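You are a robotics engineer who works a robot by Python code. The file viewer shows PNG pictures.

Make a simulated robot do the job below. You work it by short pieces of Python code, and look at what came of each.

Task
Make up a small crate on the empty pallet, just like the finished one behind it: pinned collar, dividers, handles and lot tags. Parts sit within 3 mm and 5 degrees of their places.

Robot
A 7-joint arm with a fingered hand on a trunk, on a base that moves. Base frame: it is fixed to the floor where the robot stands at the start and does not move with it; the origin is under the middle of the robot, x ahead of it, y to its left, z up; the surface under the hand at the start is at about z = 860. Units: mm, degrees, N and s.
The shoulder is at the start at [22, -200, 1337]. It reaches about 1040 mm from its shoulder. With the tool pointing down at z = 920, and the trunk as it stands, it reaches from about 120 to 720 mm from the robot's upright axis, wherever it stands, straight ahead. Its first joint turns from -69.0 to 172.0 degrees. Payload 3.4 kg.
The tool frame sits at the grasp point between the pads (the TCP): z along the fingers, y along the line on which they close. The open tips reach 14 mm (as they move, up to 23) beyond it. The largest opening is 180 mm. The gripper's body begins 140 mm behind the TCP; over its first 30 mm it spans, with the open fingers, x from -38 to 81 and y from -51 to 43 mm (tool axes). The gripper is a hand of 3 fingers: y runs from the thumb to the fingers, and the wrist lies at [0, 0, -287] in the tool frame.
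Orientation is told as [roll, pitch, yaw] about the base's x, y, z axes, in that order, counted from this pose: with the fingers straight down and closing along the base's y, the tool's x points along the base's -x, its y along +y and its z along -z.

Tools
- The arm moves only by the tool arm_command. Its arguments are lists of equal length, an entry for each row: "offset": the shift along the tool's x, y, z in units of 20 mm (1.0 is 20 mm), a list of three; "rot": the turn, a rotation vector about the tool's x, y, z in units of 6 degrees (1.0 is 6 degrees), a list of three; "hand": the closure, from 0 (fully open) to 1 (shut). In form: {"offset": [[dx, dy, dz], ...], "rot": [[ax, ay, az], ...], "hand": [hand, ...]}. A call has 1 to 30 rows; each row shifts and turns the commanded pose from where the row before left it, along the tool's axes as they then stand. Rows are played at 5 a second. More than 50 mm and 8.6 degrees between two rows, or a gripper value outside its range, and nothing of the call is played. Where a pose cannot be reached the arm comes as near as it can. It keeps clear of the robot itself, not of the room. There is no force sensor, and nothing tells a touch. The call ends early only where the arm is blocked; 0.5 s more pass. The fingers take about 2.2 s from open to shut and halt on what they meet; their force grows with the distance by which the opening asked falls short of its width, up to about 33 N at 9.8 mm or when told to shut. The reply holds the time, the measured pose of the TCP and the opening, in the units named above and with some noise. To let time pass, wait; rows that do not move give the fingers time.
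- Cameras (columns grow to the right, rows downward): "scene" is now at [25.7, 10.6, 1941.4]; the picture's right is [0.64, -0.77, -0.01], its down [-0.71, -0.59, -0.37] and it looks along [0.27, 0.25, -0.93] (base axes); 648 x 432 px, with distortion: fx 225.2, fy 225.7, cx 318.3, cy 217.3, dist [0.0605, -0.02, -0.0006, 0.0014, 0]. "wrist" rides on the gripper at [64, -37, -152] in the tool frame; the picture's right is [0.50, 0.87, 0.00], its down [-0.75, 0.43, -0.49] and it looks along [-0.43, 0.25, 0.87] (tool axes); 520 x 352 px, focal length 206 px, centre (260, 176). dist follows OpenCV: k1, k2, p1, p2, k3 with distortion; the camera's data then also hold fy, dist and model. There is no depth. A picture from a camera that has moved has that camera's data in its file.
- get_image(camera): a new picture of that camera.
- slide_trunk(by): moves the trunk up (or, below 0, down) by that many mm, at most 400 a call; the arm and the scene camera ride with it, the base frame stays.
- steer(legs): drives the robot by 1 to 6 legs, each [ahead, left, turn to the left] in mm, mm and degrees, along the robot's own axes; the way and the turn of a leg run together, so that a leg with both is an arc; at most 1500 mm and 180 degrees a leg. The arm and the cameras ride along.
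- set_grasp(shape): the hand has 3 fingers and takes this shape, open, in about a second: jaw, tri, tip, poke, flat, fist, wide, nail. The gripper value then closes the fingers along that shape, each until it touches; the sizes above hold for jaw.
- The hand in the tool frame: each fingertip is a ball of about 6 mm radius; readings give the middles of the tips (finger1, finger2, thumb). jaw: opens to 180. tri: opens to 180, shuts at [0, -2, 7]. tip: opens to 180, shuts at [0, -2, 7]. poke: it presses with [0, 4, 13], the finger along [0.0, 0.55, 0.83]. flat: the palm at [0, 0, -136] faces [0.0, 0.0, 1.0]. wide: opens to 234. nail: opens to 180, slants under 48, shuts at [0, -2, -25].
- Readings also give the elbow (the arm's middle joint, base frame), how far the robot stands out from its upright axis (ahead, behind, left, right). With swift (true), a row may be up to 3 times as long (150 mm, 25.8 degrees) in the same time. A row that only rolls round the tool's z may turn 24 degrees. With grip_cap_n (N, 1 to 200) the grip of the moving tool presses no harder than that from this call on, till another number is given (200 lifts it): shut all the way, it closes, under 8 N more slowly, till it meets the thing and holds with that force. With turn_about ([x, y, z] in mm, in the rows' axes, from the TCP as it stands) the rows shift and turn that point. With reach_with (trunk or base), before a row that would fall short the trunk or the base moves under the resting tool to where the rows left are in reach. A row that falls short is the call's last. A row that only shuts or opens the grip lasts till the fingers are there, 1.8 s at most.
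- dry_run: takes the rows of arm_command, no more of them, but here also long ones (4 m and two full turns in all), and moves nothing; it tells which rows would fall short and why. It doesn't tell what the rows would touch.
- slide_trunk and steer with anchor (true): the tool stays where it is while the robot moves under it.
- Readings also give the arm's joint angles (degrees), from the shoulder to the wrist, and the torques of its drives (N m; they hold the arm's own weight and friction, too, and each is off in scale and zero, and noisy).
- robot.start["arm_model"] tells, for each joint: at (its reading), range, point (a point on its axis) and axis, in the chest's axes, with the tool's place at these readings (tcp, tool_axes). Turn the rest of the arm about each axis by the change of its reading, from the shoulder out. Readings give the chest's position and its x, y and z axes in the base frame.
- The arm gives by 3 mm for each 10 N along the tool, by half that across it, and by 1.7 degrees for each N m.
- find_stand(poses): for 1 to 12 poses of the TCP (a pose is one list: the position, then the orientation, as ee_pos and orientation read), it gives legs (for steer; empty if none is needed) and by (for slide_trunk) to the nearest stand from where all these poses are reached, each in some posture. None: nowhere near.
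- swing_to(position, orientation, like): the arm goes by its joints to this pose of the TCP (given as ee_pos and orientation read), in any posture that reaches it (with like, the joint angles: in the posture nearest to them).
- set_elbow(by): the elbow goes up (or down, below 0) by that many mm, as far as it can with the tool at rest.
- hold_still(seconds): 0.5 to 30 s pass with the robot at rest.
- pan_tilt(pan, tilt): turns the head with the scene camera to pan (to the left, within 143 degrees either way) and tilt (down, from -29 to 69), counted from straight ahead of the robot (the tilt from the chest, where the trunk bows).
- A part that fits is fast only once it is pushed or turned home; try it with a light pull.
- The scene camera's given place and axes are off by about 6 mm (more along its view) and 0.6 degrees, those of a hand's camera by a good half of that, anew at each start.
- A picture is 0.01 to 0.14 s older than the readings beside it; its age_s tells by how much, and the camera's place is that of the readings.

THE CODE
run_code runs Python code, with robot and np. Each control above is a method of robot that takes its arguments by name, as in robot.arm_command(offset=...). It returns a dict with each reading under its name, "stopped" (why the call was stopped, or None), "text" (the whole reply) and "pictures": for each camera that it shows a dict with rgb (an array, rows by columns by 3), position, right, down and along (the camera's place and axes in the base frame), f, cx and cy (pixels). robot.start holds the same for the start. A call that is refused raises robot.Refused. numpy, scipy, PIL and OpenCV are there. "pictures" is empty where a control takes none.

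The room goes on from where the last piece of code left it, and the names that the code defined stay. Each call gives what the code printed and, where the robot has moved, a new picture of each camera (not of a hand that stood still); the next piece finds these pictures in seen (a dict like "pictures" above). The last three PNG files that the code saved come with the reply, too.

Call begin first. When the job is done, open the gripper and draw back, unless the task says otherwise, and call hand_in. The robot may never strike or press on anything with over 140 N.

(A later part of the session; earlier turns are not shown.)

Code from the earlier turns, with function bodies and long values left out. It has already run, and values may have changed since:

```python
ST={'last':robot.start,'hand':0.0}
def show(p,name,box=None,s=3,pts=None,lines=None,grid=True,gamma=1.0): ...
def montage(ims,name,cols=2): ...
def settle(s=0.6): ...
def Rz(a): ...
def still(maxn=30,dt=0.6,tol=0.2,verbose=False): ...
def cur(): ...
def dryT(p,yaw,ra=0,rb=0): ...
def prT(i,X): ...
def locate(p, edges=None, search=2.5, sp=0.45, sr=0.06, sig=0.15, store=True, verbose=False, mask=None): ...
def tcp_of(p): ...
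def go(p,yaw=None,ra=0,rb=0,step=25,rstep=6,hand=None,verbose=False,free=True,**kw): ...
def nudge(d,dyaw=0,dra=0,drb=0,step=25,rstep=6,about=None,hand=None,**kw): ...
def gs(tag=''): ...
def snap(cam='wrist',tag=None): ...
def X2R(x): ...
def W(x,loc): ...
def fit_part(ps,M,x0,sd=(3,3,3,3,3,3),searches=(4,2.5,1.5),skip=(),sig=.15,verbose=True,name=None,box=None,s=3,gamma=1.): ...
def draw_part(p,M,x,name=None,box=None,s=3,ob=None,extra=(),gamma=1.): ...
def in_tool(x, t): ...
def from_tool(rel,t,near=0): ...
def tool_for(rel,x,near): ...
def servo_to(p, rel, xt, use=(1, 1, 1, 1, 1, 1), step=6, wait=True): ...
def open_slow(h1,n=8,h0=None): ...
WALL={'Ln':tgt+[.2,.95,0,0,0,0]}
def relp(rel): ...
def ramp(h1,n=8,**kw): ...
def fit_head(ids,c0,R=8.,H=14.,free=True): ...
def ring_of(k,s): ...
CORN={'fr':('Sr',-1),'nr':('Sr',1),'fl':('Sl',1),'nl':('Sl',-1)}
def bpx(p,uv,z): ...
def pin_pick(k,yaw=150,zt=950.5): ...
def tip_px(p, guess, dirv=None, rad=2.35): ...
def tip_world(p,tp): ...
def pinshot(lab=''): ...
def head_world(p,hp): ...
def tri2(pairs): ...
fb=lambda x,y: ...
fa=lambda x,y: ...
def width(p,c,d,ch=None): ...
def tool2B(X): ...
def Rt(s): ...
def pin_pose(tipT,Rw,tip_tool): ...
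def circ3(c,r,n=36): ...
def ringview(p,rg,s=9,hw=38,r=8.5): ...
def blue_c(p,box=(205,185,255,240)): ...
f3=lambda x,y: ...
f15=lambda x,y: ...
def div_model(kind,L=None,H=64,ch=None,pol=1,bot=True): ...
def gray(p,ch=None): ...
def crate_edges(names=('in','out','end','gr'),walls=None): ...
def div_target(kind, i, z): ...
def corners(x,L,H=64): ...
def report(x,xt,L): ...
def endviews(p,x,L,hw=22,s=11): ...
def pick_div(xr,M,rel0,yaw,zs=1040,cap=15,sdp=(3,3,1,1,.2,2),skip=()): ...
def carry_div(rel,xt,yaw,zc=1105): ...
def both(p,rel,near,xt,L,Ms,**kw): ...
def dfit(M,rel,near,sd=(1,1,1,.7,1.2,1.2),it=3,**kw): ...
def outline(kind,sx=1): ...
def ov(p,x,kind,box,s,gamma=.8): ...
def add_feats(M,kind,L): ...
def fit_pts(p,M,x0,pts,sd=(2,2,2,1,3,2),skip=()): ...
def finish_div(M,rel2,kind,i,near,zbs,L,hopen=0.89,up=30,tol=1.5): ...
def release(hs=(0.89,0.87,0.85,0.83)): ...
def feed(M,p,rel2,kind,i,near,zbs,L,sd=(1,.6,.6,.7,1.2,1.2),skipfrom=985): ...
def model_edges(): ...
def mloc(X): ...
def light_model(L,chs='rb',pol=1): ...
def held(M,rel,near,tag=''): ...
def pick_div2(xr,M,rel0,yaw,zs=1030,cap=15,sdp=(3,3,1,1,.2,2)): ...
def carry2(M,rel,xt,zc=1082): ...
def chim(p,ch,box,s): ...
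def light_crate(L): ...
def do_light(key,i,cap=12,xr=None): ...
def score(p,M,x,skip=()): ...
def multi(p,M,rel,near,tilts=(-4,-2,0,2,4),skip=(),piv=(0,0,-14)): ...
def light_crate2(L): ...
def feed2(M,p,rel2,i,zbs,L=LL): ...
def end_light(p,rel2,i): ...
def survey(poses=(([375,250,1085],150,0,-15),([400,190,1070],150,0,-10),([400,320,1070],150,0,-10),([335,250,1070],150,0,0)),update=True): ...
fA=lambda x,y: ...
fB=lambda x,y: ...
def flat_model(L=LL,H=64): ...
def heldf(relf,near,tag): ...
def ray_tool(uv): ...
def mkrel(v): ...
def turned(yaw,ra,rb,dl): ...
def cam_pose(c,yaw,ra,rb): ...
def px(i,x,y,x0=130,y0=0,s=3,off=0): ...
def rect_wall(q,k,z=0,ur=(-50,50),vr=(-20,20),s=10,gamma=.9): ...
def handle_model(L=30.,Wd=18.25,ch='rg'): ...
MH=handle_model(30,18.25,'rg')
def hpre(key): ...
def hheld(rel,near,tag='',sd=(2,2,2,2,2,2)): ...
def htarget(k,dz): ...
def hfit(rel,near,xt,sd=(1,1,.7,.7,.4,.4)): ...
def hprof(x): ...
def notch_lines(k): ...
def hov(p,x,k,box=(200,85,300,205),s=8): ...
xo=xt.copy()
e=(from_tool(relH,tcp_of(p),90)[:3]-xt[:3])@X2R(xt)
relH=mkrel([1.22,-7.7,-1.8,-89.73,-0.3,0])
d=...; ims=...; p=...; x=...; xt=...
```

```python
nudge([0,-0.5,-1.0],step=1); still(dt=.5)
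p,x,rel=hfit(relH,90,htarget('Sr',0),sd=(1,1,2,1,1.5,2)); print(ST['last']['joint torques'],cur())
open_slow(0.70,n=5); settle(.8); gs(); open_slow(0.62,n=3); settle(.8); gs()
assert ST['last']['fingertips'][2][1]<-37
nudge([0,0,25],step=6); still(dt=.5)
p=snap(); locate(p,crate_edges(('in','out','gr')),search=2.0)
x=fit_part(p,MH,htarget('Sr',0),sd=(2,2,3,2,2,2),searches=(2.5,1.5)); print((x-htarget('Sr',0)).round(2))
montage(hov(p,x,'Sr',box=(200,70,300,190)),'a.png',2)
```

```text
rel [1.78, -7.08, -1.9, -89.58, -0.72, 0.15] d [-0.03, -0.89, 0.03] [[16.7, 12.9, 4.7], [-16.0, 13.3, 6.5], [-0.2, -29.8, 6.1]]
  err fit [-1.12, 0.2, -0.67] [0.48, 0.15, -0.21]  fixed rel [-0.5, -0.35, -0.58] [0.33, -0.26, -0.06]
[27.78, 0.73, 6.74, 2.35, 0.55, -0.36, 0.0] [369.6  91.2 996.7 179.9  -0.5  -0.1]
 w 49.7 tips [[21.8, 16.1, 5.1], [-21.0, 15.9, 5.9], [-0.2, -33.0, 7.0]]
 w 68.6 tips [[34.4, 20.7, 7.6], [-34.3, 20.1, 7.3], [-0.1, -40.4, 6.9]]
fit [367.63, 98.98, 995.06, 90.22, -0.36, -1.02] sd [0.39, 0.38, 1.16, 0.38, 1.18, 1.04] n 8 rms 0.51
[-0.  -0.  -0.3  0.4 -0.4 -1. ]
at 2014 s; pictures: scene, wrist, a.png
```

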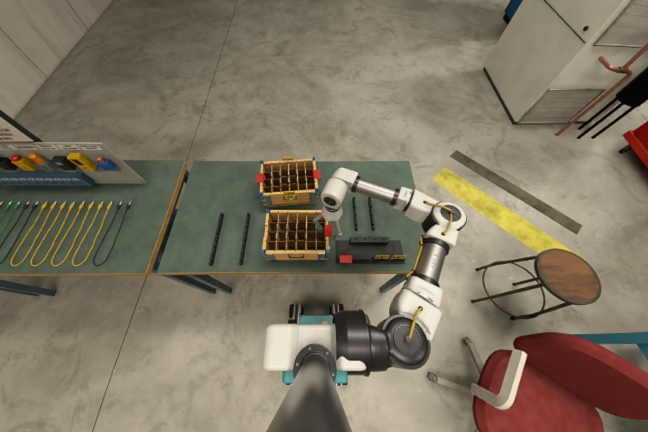

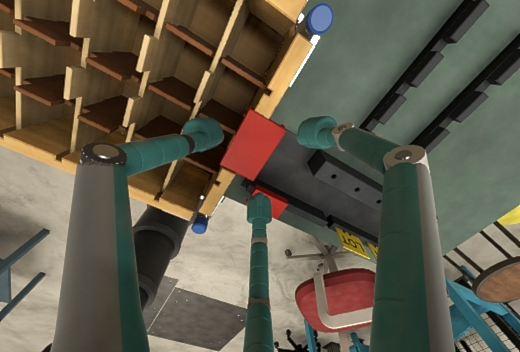

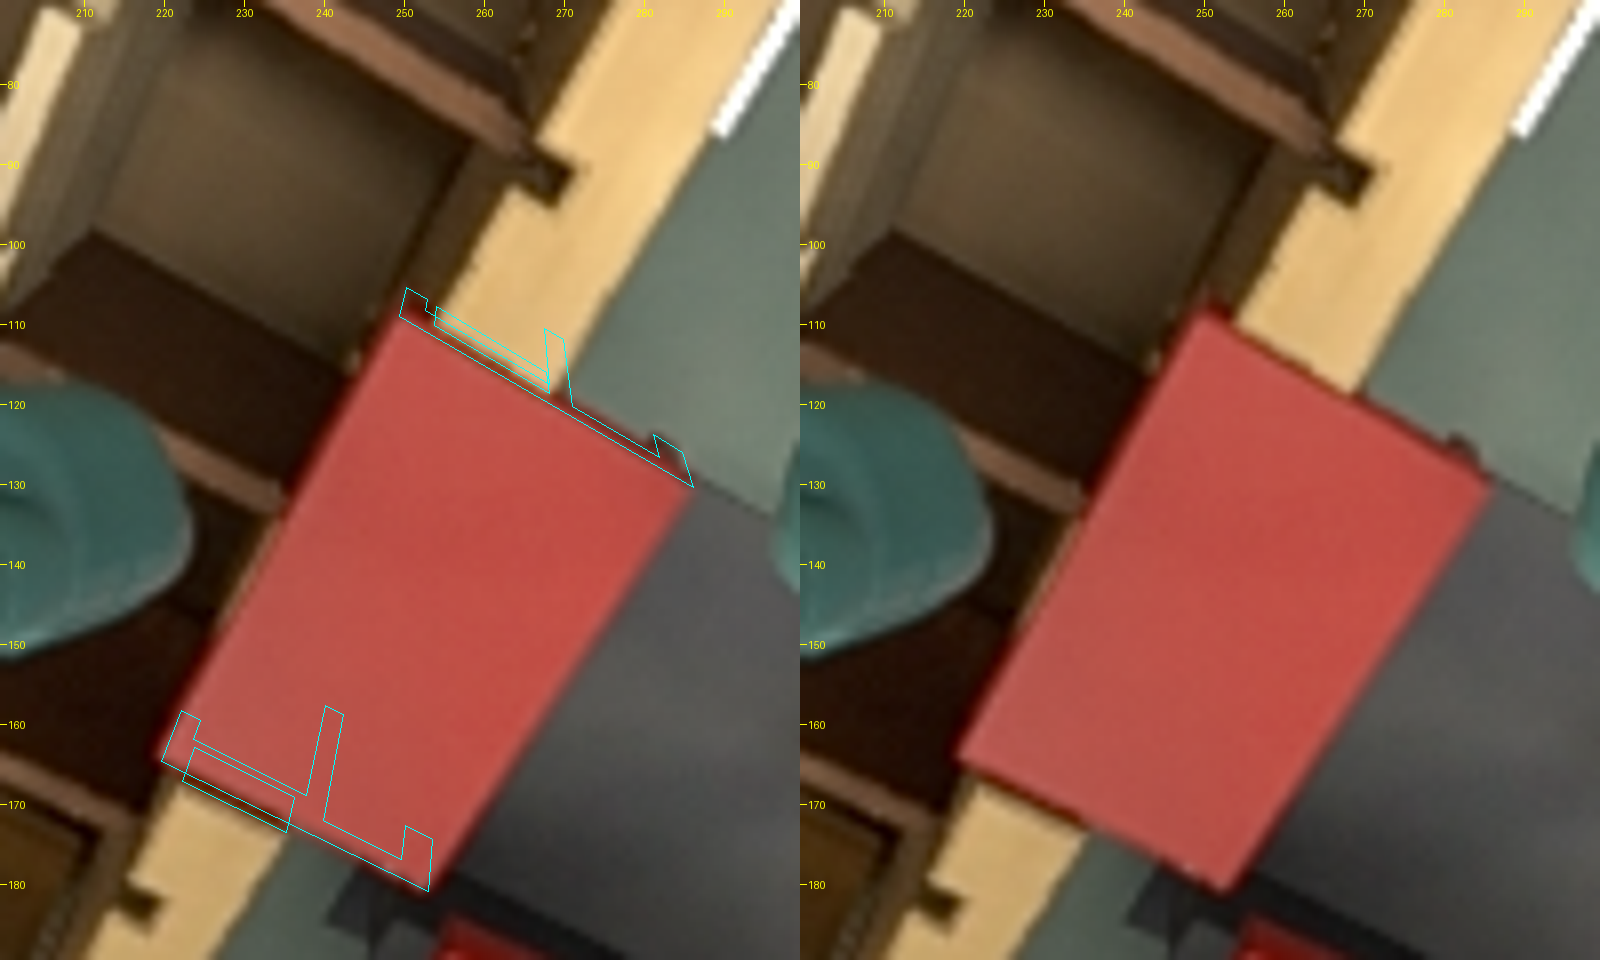

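```python
RELH=(np.array([0.2,-9.0,0.6]),Rz(-90))
p,x,rel=hpre('H1')
ramp(0.68,n=4,grip_cap_n=7); settle(.6); p=snap(); x=fit_part(p,MH,x,sd=(2,2,2,2,2,2),searches=(2.5,1.5)); rel=in_tool(x,tcp_of(p)); print(relp(rel))
ims=[show(p,None,(180,90,340,230),4,gamma=.8)]
ramp(0.76,n=5,grip_cap_n=7); settle(.6); gs()
ramp(1.0,n=3,grip_cap_n=7); settle(.6)
p,x,rel=hheld(rel,0,'grip',sd=(1,1,1,1,.7,.7))
nudge([0,0,10],step=3); still(dt=.5)
p,x,rel=hheld(rel,0,'lift10',sd=(1,1,1,1,.7,.7)); ims.append(draw_part(p,MH,x,None,(180,90,340,230),4,gamma=.8))
nudge([0,0,35],step=6); still(dt=.5)
p,x,rel=hheld(rel,0,'lift45',sd=(1,1,1,1,.7,.7)); ims.append(draw_part(p,MH,x,None,(180,90,340,230),4,gamma=.8))
montage(ims,'a.png',3)
```

```text
t 2022.3 [250.8  15.2 934.7  90.    0.1  -0.1] off [ 0.8  0.3 -0.3 -0.   0.1 -0.1] j [75, 52, -92, 123, -106, 83, 72]
fit [259.15, 15.59, 903.97, 0.06, -0.02, -0.03] sd [0.14, 0.22, 0.47, 0.27, 0.19, 0.2] n 8 rms 0.40
hover [-0.02, -9.4, -31.0, -89.91, 0.07, 0.12]
fit [258.75, 14.96, 903.35, 0.09, -0.07, -0.05] sd [0.14, 0.2, 0.39, 0.24, 0.19, 0.2] n 8 rms 0.35
down [-0.47, -8.18, -0.03, -89.91, 0.05, 0.18] [250.   15.2 903.2  90.    0.1  -0.1]
 w 75.5 tips [[38.1, 21.6, 6.9], [-38.6, 22.3, 6.8], [0.1, -44.2, 7.7]]
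fit [258.57, 15.07, 903.08, 0.07, -0.08, -0.56] sd [0.32, 0.32, 0.86, 0.35, 0.82, 1.02] n 8 rms 0.13
[-0.27, -8.0, -0.4, -89.93, -0.47, 0.18]
 w 43.9 tips [[18.6, 13.5, 5.7], [-20.3, 14.3, 6.2], [0.1, -29.3, 7.2]]
   grip w 42.4 [[15.8, 13.3, 6.3], [-17.3, 13.1, 5.9], [0.1, -29.3, 7.2]] rel [-0.29, -7.23, -0.58, -89.81, -0.55, 0.16] sd [0.19, 0.23, 0.54, 0.36, 0.5, 0.59]
   lift10 w 43.2 [[17.5, 12.5, 5.7], [-18.0, 12.3, 5.8], [0.1, -29.3, 7.2]] rel [-0.32, -7.6, -0.73, -89.66, -0.53, 0.06] sd [0.19, 0.23, 0.54, 0.36, 0.5, 0.59]
   lift45 w 42.9 [[17.5, 12.5, 5.7], [-18.0, 12.3, 5.8], [0.1, -29.3, 7.2]] rel [-0.09, -7.76, -0.95, -89.9, -0.45, 0.12] sd [0.19, 0.23, 0.54, 0.37, 0.5, 0.6]
at 2037 s; pictures: scene, wrist, a.png
```

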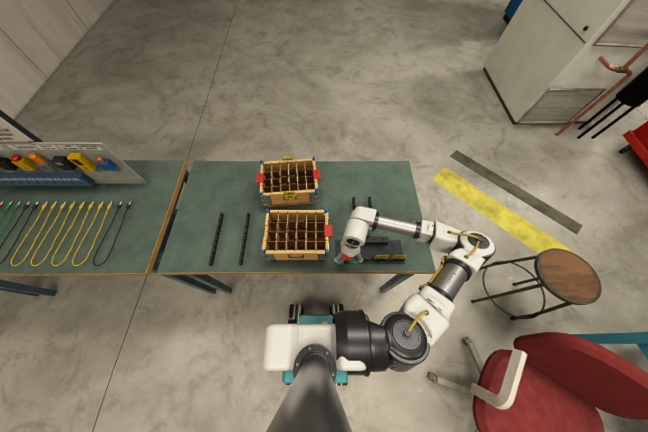

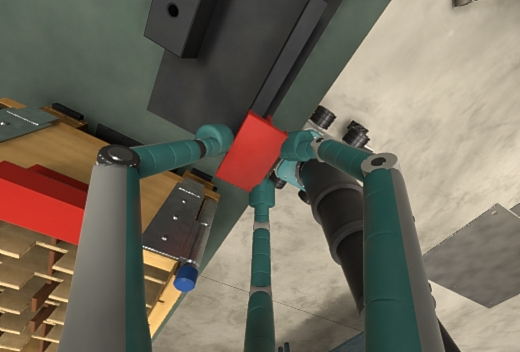

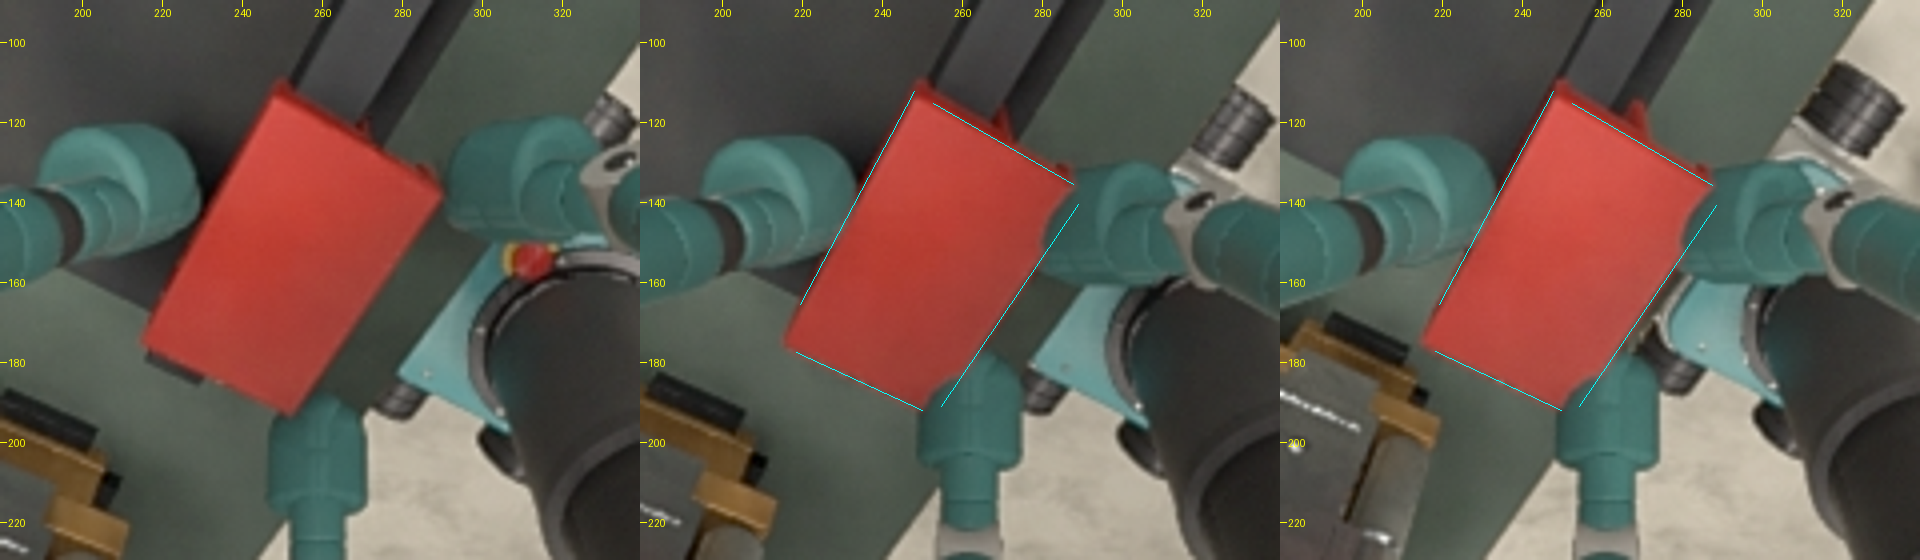

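```python
relH=mkrel([-0.1,-7.7,-0.8,-89.85,-0.45,0.1])
go([275,0,1060],90,0,0,step=12)
go([367,400,1060],60,0,0,step=14,rstep=4,verbose=True)
xt=htarget('Sl',45); t1=tool_for(relH,xt,0); print(xt,t1,dryT(t1[:3],*t1[3:]))
go([t1[0],t1[1],1055],*t1[3:],step=10,rstep=4,verbose=True)
p,x,rel=hheld(relH,-90,'turned',sd=(1,1,1,1,.5,.5))
go(t1[:3],*t1[3:],step=6,verbose=True)
p,x,rel=hfit(relH,-90,xt)
montage(hov(p,x,'Sl'),'a.png',2)
```

```text
t 2048.7 [ 367.9  399.4 1059.8   59.9    0.    -0.4] off [ 0.9 -0.6 -0.2 -0.1  0.  -0.4] j [88, -9, -85, 66, -95, 93, 104]
[ 367.8  401.3 1040.4  -89.8    0.     0. ] [ 367.9  409.  1041.2    0.     0.5   -0.1] every row is in reach
t 2053.6 [ 367.9  410.  1054.6   -0.1    0.3   -0.2] off [ 0.1  1.  -0.4 -0.1 -0.2 -0.1] j [86, -10, -85, 63, -96, 93, 163]
   turned w 42.9 [[17.5, 12.5, 5.7], [-18.0, 12.3, 5.8], [0.1, -29.3, 7.2]] rel [0.19, -7.95, -1.63, -90.24, -0.18, 0.01] sd [0.24, 0.18, 0.52, 0.39, 0.46, 0.42]
t 2056.7 [ 368.6  410.6 1041.9   -0.1    0.3   -0.2] off [ 0.7  1.6  0.7 -0.1 -0.2 -0.1] j [85, -10, -85, 64, -97, 92, 163]
  rel [0.04, -8.02, -1.39, -90.22, -0.25, 0.1] d [0.08, -0.62, -0.08] [[17.5, 12.5, 5.7], [-18.0, 12.3, 5.8], [0.1, -29.3, 7.2]]
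  err fit [-1.16, -0.24, -0.22] [-0.54, 0.02, -0.04]  fixed rel [-1.48, -0.38, 0.37] [-0.16, -0.18, -0.05]
at 2057 s; pictures: scene, wrist, a.png
```

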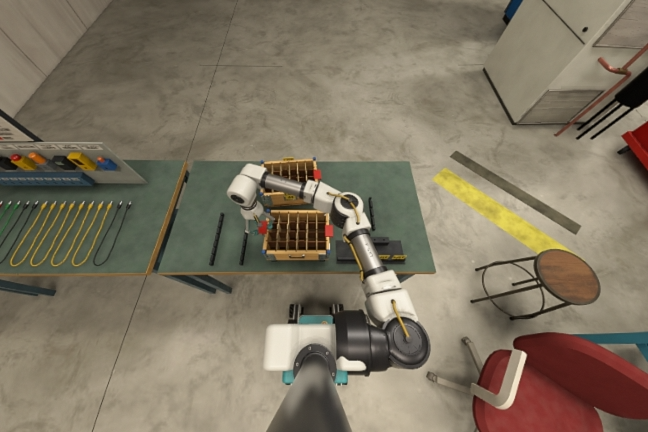

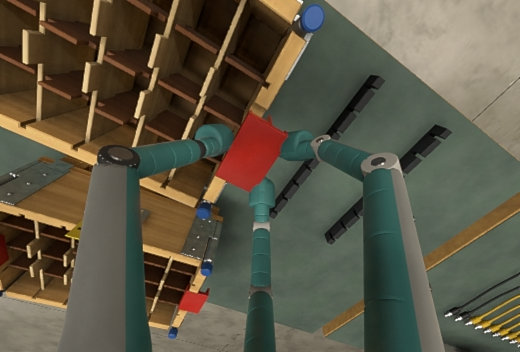

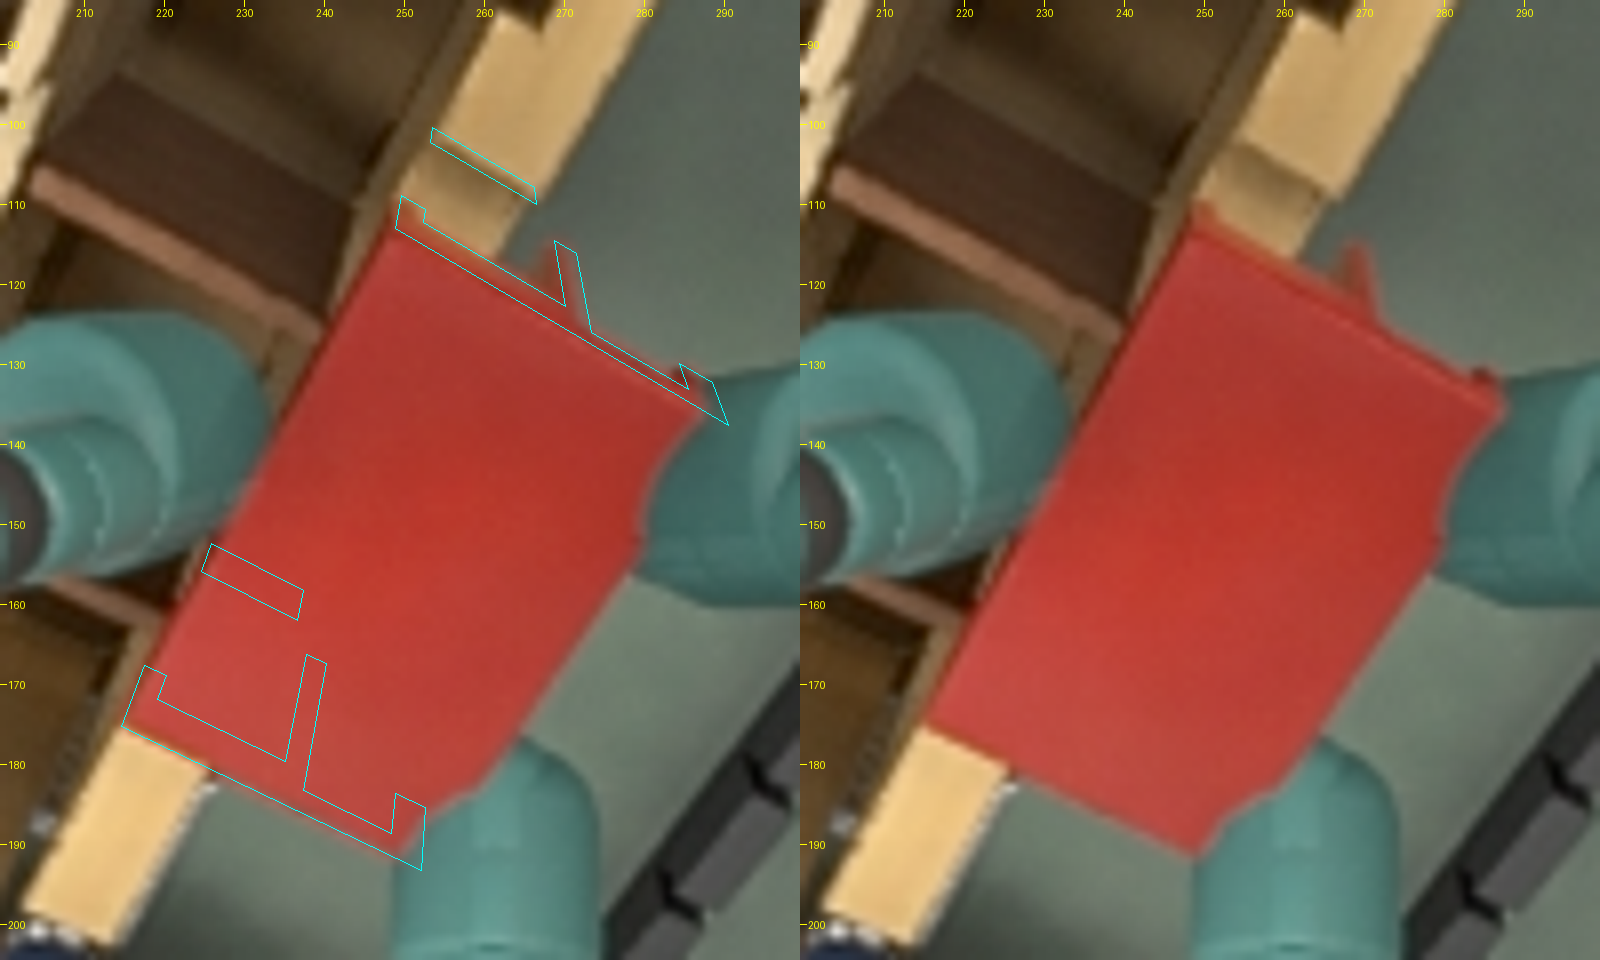

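```python
relH=mkrel([0.05,-7.95,-1.3,-90.1,-0.3,0.05])
ims=[]
xt=htarget('Sl',17); xo=xt.copy(); xo[:3]=W(xt,[-.9,0,0])
d=servo_to(p,relH,xo,use=(1,1,1,.8,.6,.6),step=5); print(d)
p,x,rel=hfit(relH,-90,xt); ims+=hov(p,x,'Sl',s=5)[:1]
for k in range(3):
    xt=htarget('Sl',11); xo=xt.copy(); xo[:3]=W(xt,[-.3,0,0])
    d=servo_to(p,relH,xo,use=(.7,.7,1,.6,.5,.5),step=3); print(d)
    p,x,rel=hfit(relH,-90,xt)
    e=(from_tool(relH,tcp_of(p),-90)[:3]-xt[:3])@X2R(xt)
    if abs(e[1])<0.55 and abs(e[0]+.3)<.9: break
ims+=hov(p,x,'Sl',s=5)
montage(ims,'a.png',3)
```

```text
[  0.2  -0.3 -27.9   0.3   0.    0.1]
  rel [0.06, -7.96, -1.63, -90.33, -0.11, -0.02] d [-0.05, -0.51, 0.62] [[17.5, 12.5, 5.7], [-18.0, 12.3, 5.8], [0.1, -29.3, 7.2]]
  err fit [-0.74, 0.48, -0.12] [-0.12, 0.19, -0.04]  fixed rel [-0.75, 0.47, 0.21] [0.11, -0.01, 0.03]
[-0.3 -0.3 -6.2 -0.1  0.  -0. ]
  rel [0.05, -7.97, -1.62, -90.37, -0.11, -0.02] d [-0.44, -0.45, 0.48] [[17.5, 12.5, 5.7], [-18.0, 12.3, 5.8], [0.1, -29.3, 7.2]]
  err fit [-0.87, 0.17, -1.18] [-0.17, 0.19, -0.01]  fixed rel [-0.89, 0.17, -0.86] [0.1, -0.0, 0.06]
at 2061 s; pictures: scene, wrist, a.png
```

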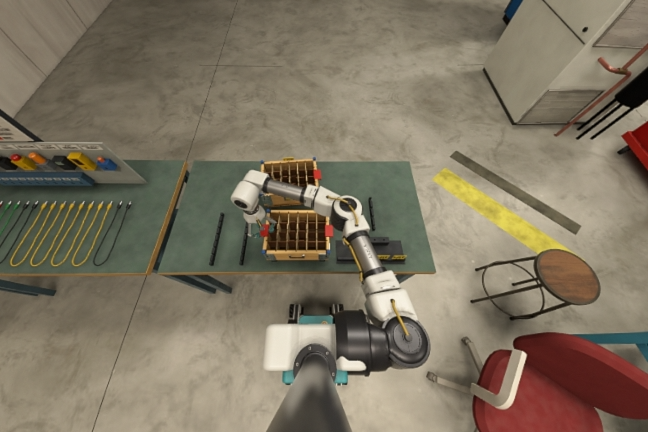

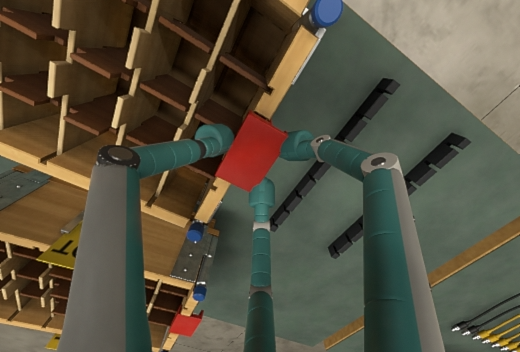

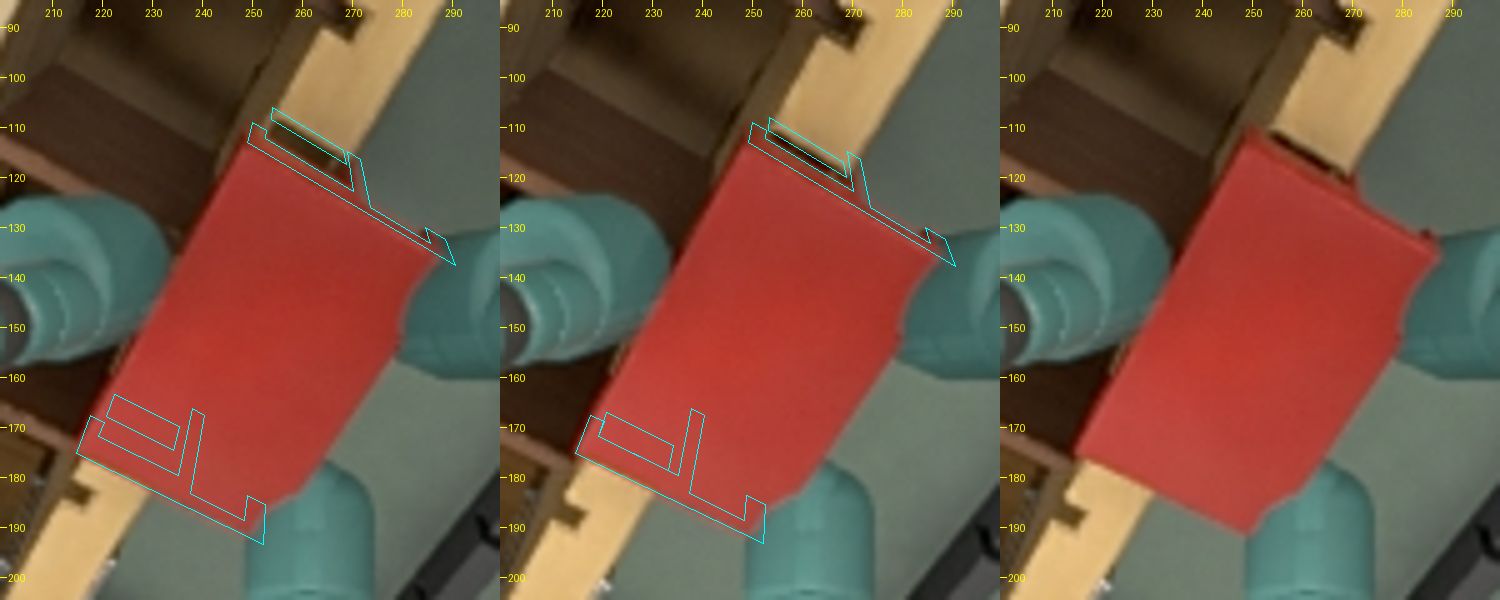

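```python
relH=mkrel([0.05,-7.96,-1.6,-90.3,-0.2,0.0])
ims=[]; okk=True
for dz in (6,2.5,-0.7):
    xt=htarget('Sl',dz); xo=xt.copy(); xo[:3]=W(xt,[-.3,0,0])
    d=servo_to(p,relH,xo,use=(.6,.6,1,.4,.3,.3),step=1.5); print(d)
    p,x,rel=hfit(relH,-90,xt,sd=(1,1,2,1,1.5,2)); ims+=hov(p,x,'Sl',s=5)[1:]; print(ST['last']['joint torques'],cur())
    v=np.array(relp(rel))-np.array(relp(relH))
    if np.abs(v[:3]).max()>1.6 or np.abs(v[3:]).max()>2: print('CHECK'); okk=False; break
montage(ims,'a.png',3)
```

```text
[-0.1 -0.3 -3.9  0.  -0.  -0. ]
  rel [0.11, -7.95, -1.83, -90.36, 0.45, -0.18] d [-0.37, -0.16, -0.28] [[17.5, 12.5, 5.7], [-18.0, 12.3, 5.8], [0.1, -29.3, 7.2]]
  err fit [0.12, 0.51, -0.48] [-0.14, 0.83, -0.15]  fixed rel [0.13, 0.45, -0.25] [-0.08, 0.18, 0.03]
[31.1, -1.38, 6.51, 3.13, 0.56, 0.17, 0.02] [ 368.6  408.2 1003.     0.4    0.3    0. ]
[-0.3  0.3 -3.3  0.  -0.1 -0. ]
  rel [0.17, -7.86, -2.02, -90.31, 0.24, -0.6] d [-0.35, 0.18, -0.1] [[17.5, 12.5, 5.7], [-18.0, 12.3, 5.8], [0.1, -29.3, 7.2]]
  err fit [0.06, -0.56, 0.34] [-0.08, 0.61, -0.55]  fixed rel [0.16, -0.68, 0.76] [-0.07, 0.16, 0.04]
[31.03, -1.5, 6.59, 3.02, 0.7, 0.12, 0.05] [ 367.5  408.4 1000.4    0.4    0.3    0. ]
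[ 0.4  0.3 -4.   0.  -0.  -0. ]
  rel [0.38, -7.75, -2.07, -90.04, -0.3, -0.41] d [-0.09, 0.51, 0.71] [[17.5, 12.5, 5.7], [-18.0, 12.3, 5.8], [0.1, -29.3, 7.2]]
  err fit [-0.08, -0.0, -0.47] [0.15, 0.06, -0.44]  fixed rel [0.14, -0.33, -0.0] [-0.11, 0.16, -0.03]
[30.73, -1.32, 6.41, 2.78, 0.54, 0.18, 0.03] [368.  408.1 995.    0.4   0.3   0. ]
at 2068 s; pictures: scene, wrist, a.png
```

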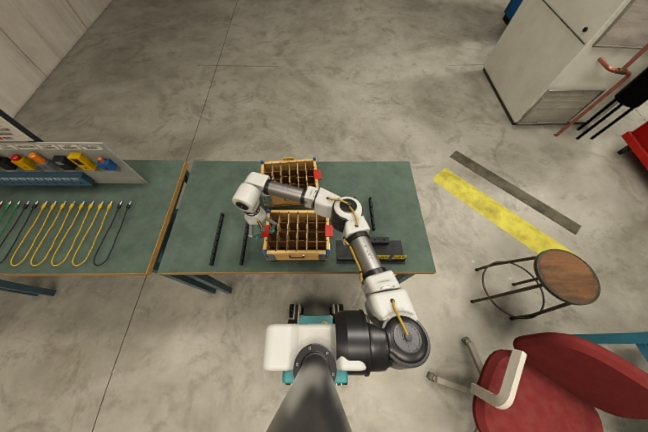

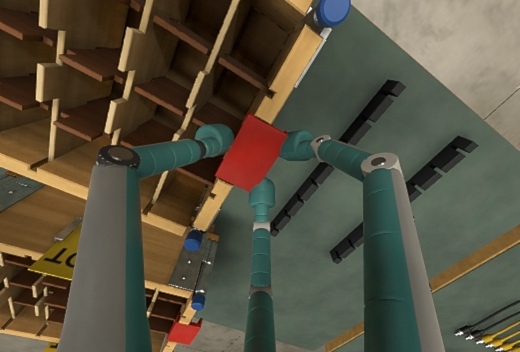

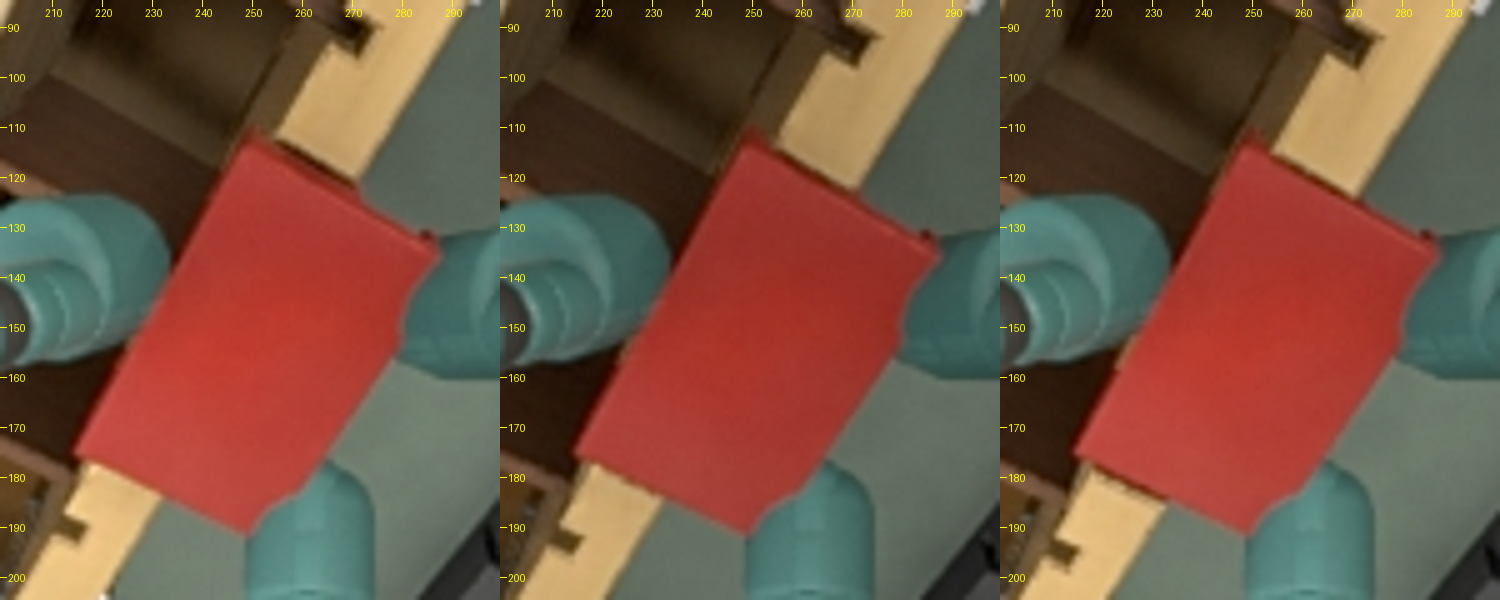

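```python
nudge([0,0,-1.0],step=1); still(dt=.5)
p,x,rel=hfit(relH,-90,htarget('Sl',0),sd=(1,1,2,1,1.5,2)); print(ST['last']['joint torques'],cur())
open_slow(0.70,n=5); settle(.8); gs(); open_slow(0.62,n=3); settle(.8); gs()
assert ST['last']['fingertips'][2][1]<-37
nudge([0,0,25],step=6); still(dt=.5)
p=snap(); locate(p,crate_edges(('in','out','gr')),search=2.0)
x=fit_part(p,MH,htarget('Sl',0),sd=(2,2,3,2,2,2),searches=(2.5,1.5)); print((x-htarget('Sl',0)).round(2))
montage(hov(p,x,'Sl',box=(200,70,300,190)),'a.png',2)
```

```text
rel [0.41, -7.74, -1.98, -90.04, -0.3, -0.5] d [-0.04, 0.27, 0.7] [[17.5, 12.5, 5.7], [-18.0, 12.3, 5.8], [0.1, -29.3, 7.2]]
  err fit [-0.12, 0.06, -1.34] [0.15, 0.04, -0.55]  fixed rel [0.1, -0.3, -0.96] [-0.11, 0.13, -0.04]
[29.68, -0.8, 6.1, 3.68, 0.44, 0.01, 0.1] [368.1 408.4 994.7   0.4   0.3   0. ]
 w 49.8 tips [[21.7, 15.2, 6.2], [-23.0, 15.8, 6.2], [-0.3, -32.8, 7.1]]
 w 69.0 tips [[35.4, 20.0, 7.1], [-35.1, 19.8, 6.5], [0.4, -41.4, 7.5]]
fit [367.75, 401.46, 994.12, -89.75, -0.13, -0.28] sd [0.37, 0.38, 1.15, 0.39, 1.19, 1.09] n 8 rms 0.41
[-0.   0.2 -1.3  0.1 -0.1 -0.3]
at 2076 s; pictures: scene, wrist, a.png
```

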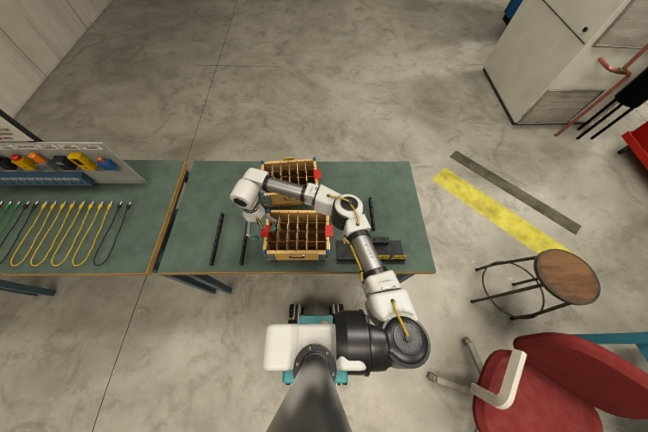

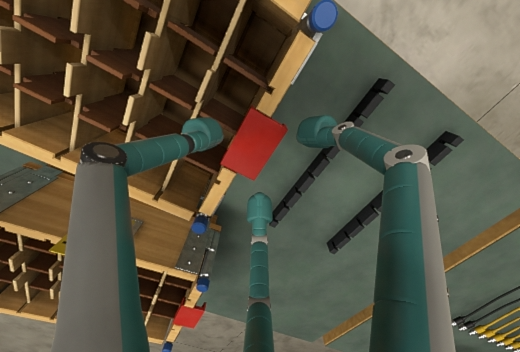

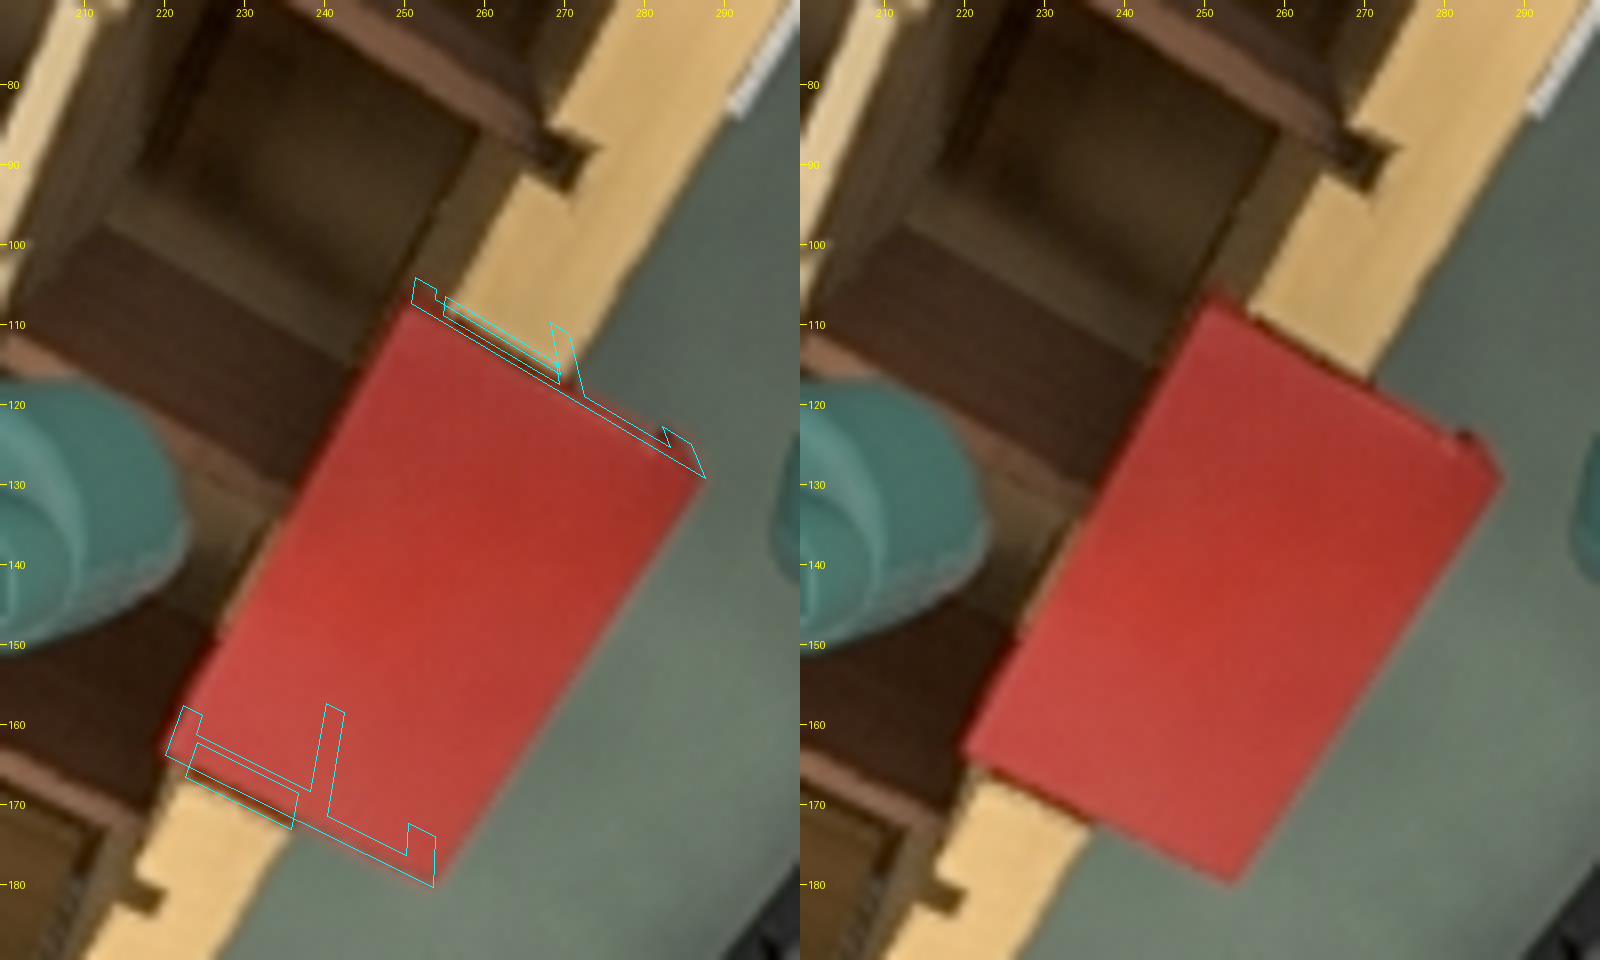

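```python
nudge([0,0,10],step=6); ramp(1.0,n=6,grip_cap_n=4); settle(1.5); gs()
def press(pos,yaw,z0,z1,dz=1.0,dT=5.5):
    go([pos[0],pos[1],z0+12],yaw,0,0,step=15,rstep=6)
    go([pos[0],pos[1],z0],yaw,0,0,step=4)
    T0=np.array(ST['last']['joint torques']); z=z0
    while z>z1:
        nudge([0,0,-dz],step=2); settle(.5); z-=dz
        T=np.array(ST['last']['joint torques']); print('   cmd %.1f z %.1f'%(ST['cmd'][2],cur()[2]),(T-T0).round(1).tolist(),[t[2] for t in ST['last']['fingertips']])
        if T0[0]-T[0]>dT: break
    p=snap()
    go([pos[0],pos[1],z0+14],yaw,0,0,step=6)
    return p
p=press([367.8,394.5],20,1012,1003,dT=7)
p=snap(); locate(p,crate_edges(('in','out','gr')),search=2.0)
x=fit_part(p,MH,htarget('Sl',0),sd=(2,2,3,2,2,2),searches=(2.5,1.5)); print((x-htarget('Sl',0)).round(2))
```

```text
w 0.1 tips [[4.6, 3.0, 6.8], [-4.7, 3.5, 8.3], [0.2, -5.1, 6.9]]
   cmd 1011.3 z 1011.2 [-1.2, -0.0, -0.4, -0.4, -0.1, 0.0, 0.0] [6.8, 8.3, 6.9]
   cmd 1010.3 z 1011.2 [-0.9, 0.0, -0.7, -0.5, -0.1, 0.1, 0.0] [6.8, 8.3, 6.9]
   cmd 1009.3 z 1010.1 [-2.7, -0.2, -1.3, -0.9, -0.2, 0.2, 0.0] [6.8, 8.3, 6.9]
   cmd 1008.3 z 1010.4 [-3.8, -0.7, -1.8, -0.8, 0.1, 0.4, -0.0] [6.9, 8.2, 6.7]
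   cmd 1007.3 z 1010.3 [-5.3, -0.8, -1.9, -0.3, -0.1, 0.3, -0.0] [6.9, 6.5, 6.7]
   cmd 1006.3 z 1010.2 [-5.6, -0.4, -2.9, -1.3, -0.6, -0.0, -0.0] [6.9, 6.5, 6.7]
   cmd 1005.3 z 1010.2 [-7.5, 1.1, -3.2, -1.2, -0.8, 0.2, 0.0] [6.9, 6.5, 6.7]
fit [366.69, 400.94, 995.76, -89.69, 0.35, 0.18] sd [0.87, 0.59, 1.74, 1.13, 1.4, 1.93] n 6 rms 0.41
[-1.1 -0.3  0.4  0.1  0.3  0.2]
at 2095 s; pictures: scene, wrist
```

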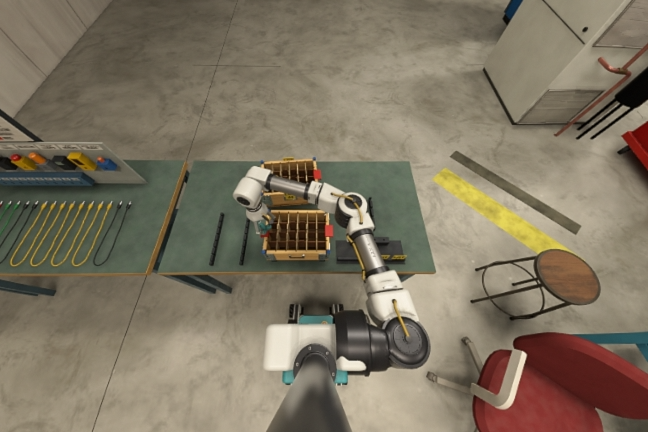

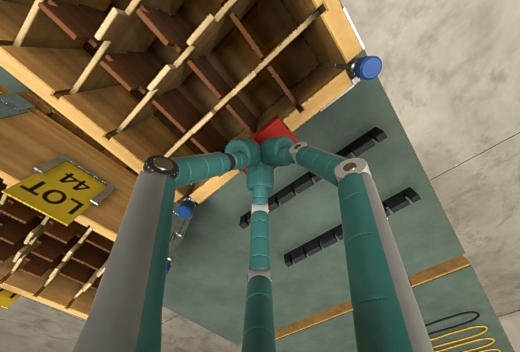

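```python
PIN={k:np.ravel(ring_of(*v)) for k,v in CORN.items()}; print(PIN)
def pin_seen(p,k):
    v=fit_head([p['id']],np.r_[PIN[k][:2],1008.],free=False); return v
t=cur(); go([t[0],t[1],1050],60,0,0,step=15,rstep=6)
res={}
for k,yaw in (('nl',90),('fl',90),('fr',150),('nr',150)):
    c=PIN[k]
    go([c[0],c[1],1050],yaw,0,0,step=20,rstep=6)
    p=snap(); locate(p,crate_edges(('in','out','gr')),search=2.0)
    print(k,'pred px',prT(p,np.r_[c[:2],1008]))
    res[k]=show(p,None,(200,60,320,180),4,lines=[prT(p,[[c[0]+8*np.cos(a),c[1]+8*np.sin(a),1008] for a in np.linspace(0,6.3,30)])])
montage(list(res.values()),'a.png',4)
```

```text
{'fr': array([470.7, 106.5, 993.5]), 'nr': array([264.7, 107.1, 993.3]), 'fl': array([470.8, 393.8, 993.5]), 'nl': array([264.8, 393.2, 993.2])}
nl pred px [[259.1 143.8]]
fl pred px [[260.5 143.3]]
fr pred px [[259.4 143.3]]
nr pred px [[258.8 144.8]]
at 2114 s; pictures: scene, wrist, a.png
```

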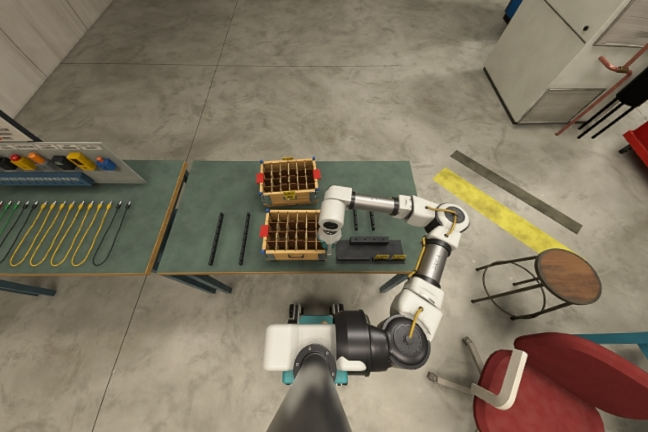

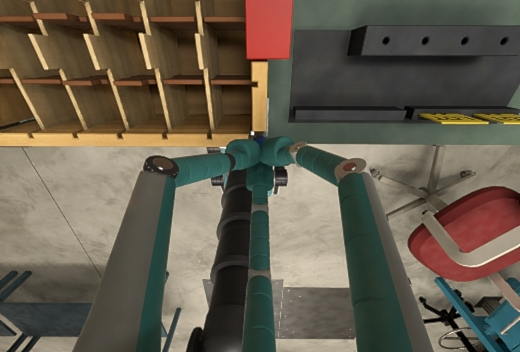

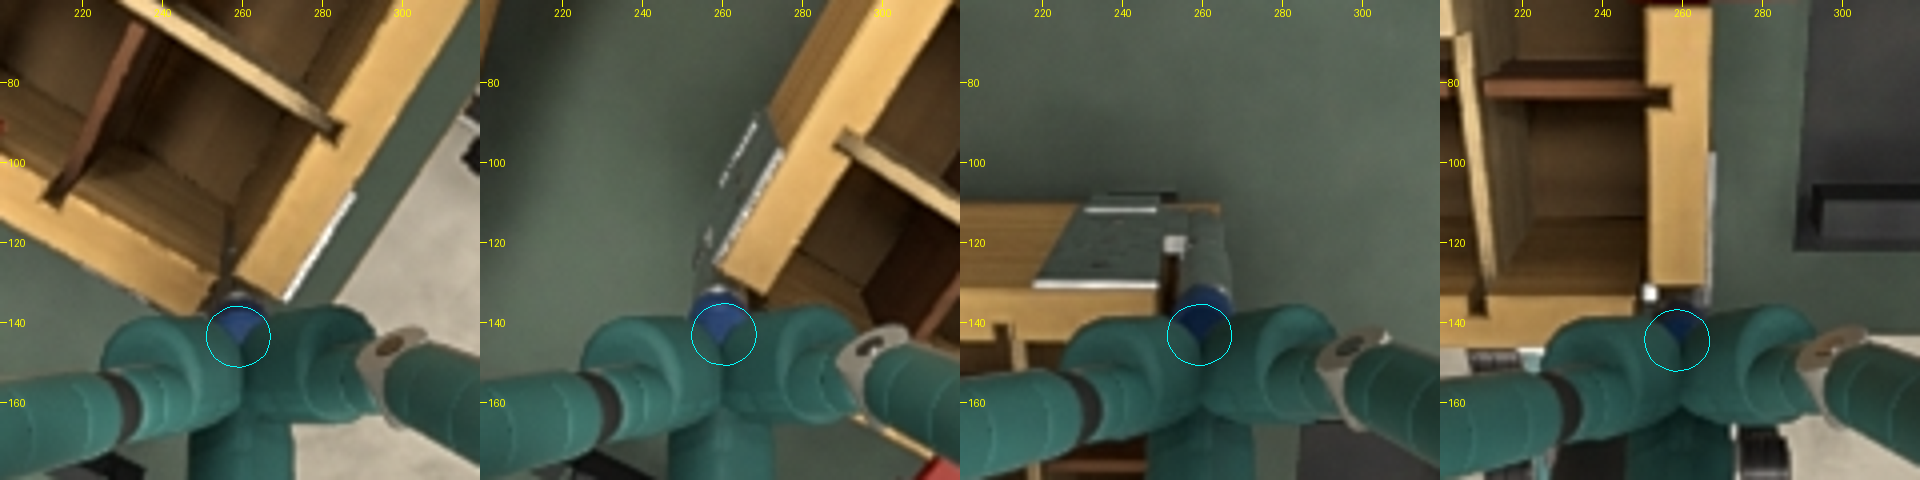

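```python
for k,yaw,dT in (('nr',150,4),('fr',150,5.5),('fl',90,5.5),('nl',90,4)):
    c=PIN[k]; t=cur(); go([t[0],t[1],1050],t[3],step=15); go([c[0],c[1],1050],yaw,0,0,step=20,rstep=6)
    print(k); press(c,yaw,1026,1018.5,dz=1.25,dT=dT)
t=cur(); go([t[0],t[1],1050],t[3],step=15); go([367.7,106,1050],180,0,0,step=20,rstep=6)
print('right handle'); press([367.7,106],180,1012,1004,dz=1.25,dT=6)
```

```text
nr
   cmd 1024.7 z 1025.4 [-0.0, -0.2, -0.2, -0.1, -0.1, -0.1, 0.0] [8.5, 7.4, 6.6]
   cmd 1023.4 z 1023.2 [0.2, -0.3, -0.1, 0.0, -0.1, 0.0, 0.0] [8.5, 7.4, 6.6]
   cmd 1022.2 z 1022.8 [-1.0, 0.0, -0.5, -0.2, -0.3, -0.0, 0.0] [8.5, 7.4, 6.6]
   cmd 1020.9 z 1022.6 [-1.8, 0.1, -1.1, -0.5, -0.6, 0.0, 0.0] [8.5, 7.4, 6.6]
   cmd 1019.7 z 1022.4 [-3.0, -0.5, -1.5, -0.5, -0.9, -0.1, 0.0] [6.7, 7.4, 6.6]
   cmd 1018.4 z 1023.1 [-4.0, -0.5, -1.8, -1.0, -1.1, -0.2, 0.0] [6.7, 8.5, 6.6]
fr
   cmd 1025.0 z 1025.7 [-0.6, -0.1, -0.2, 0.1, 0.0, -0.0, 0.0] [8.2, 7.9, 6.6]
   cmd 1023.8 z 1024.3 [-0.9, -0.2, 0.2, -0.0, -0.0, -0.0, -0.0] [8.2, 7.9, 6.6]
   cmd 1022.5 z 1023.0 [-0.9, -0.3, 0.0, -0.3, -0.0, -0.1, 0.0] [8.2, 7.9, 6.6]
   cmd 1021.3 z 1022.9 [-2.0, -0.2, -0.6, -0.2, -0.3, -0.1, -0.0] [8.2, 7.9, 6.6]
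   cmd 1020.0 z 1022.8 [-3.1, -0.2, -1.0, -0.7, -0.5, -0.2, 0.1] [8.2, 7.9, 6.6]
   cmd 1018.8 z 1022.7 [-4.5, -0.5, -1.7, -1.1, -0.8, -0.3, 0.0] [8.2, 7.9, 6.6]
fl
   cmd 1024.9 z 1026.2 [0.1, 0.5, -0.5, 0.0, -0.0, -0.0, -0.0] [8.2, 7.9, 6.6]
   cmd 1023.7 z 1025.0 [-0.3, -0.2, -0.1, 0.4, 0.0, -0.0, 0.0] [8.2, 7.9, 6.6]
   cmd 1022.4 z 1022.9 [0.2, 0.5, -0.6, 0.3, 0.0, 0.0, 0.0] [8.2, 7.9, 6.6]
   cmd 1021.2 z 1023.7 [-1.5, 0.7, -0.8, -0.4, -0.2, 0.1, -0.0] [8.2, 7.7, 6.6]
   cmd 1019.9 z 1023.6 [-2.8, 0.6, -1.3, -0.5, -0.5, 0.1, -0.0] [8.2, 7.7, 6.6]
   cmd 1018.7 z 1023.4 [-3.9, 1.0, -1.6, -0.6, -0.7, 0.2, -0.0] [8.2, 7.7, 6.6]
nl
   cmd 1024.8 z 1024.6 [-0.5, -0.8, -0.1, -0.2, 0.0, 0.0, -0.1] [8.2, 7.7, 6.6]
   cmd 1023.6 z 1024.0 [-1.0, -1.0, -0.0, -0.1, 0.0, -0.0, -0.1] [8.2, 7.7, 6.6]
   cmd 1022.3 z 1023.8 [-1.1, -0.3, -0.7, -0.4, -0.1, -0.1, -0.0] [8.2, 7.7, 6.6]
   cmd 1021.1 z 1023.4 [-3.2, 0.4, -1.7, -0.5, -0.5, 0.3, -0.1] [8.2, 7.7, 6.6]
   cmd 1019.8 z 1023.4 [-3.1, 0.2, -1.8, -0.1, -0.4, 0.3, -0.0] [8.2, 7.7, 6.6]
   cmd 1018.6 z 1023.1 [-4.9, -0.4, -2.9, -0.5, -0.9, 0.1, -0.0] [7.5, 6.9, 8.3]
right handle
   cmd 1011.4 z 1011.0 [-1.0, -1.0, -0.5, -0.2, -0.0, -0.0, 0.0] [8.1, 7.9, 7.2]
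   cmd 1010.1 z 1010.9 [-1.6, -0.4, -0.9, -0.3, -0.2, -0.1, -0.0] [8.1, 7.9, 7.2]
   cmd 1008.9 z 1010.7 [-2.1, -0.3, -1.1, -0.8, -0.5, -0.2, 0.0] [8.1, 7.9, 7.2]
   cmd 1007.6 z 1010.6 [-3.7, 0.3, -1.7, -0.5, -0.7, 0.0, 0.0] [7.3, 8.1, 8.5]
   cmd 1006.4 z 1010.5 [-4.0, -1.0, -2.0, -0.8, -0.9, -0.2, 0.0] [7.3, 8.2, 7.5]
   cmd 1005.1 z 1010.5 [-5.6, -0.9, -2.7, -0.9, -1.0, -0.4, 0.0] [7.3, 8.2, 7.5]
   cmd 1003.9 z 1011.0 [-6.8, -1.1, -3.3, -1.0, -1.2, -0.6, 0.0] [7.3, 7.1, 7.5]
at 2199 s; pictures: scene, wrist
```

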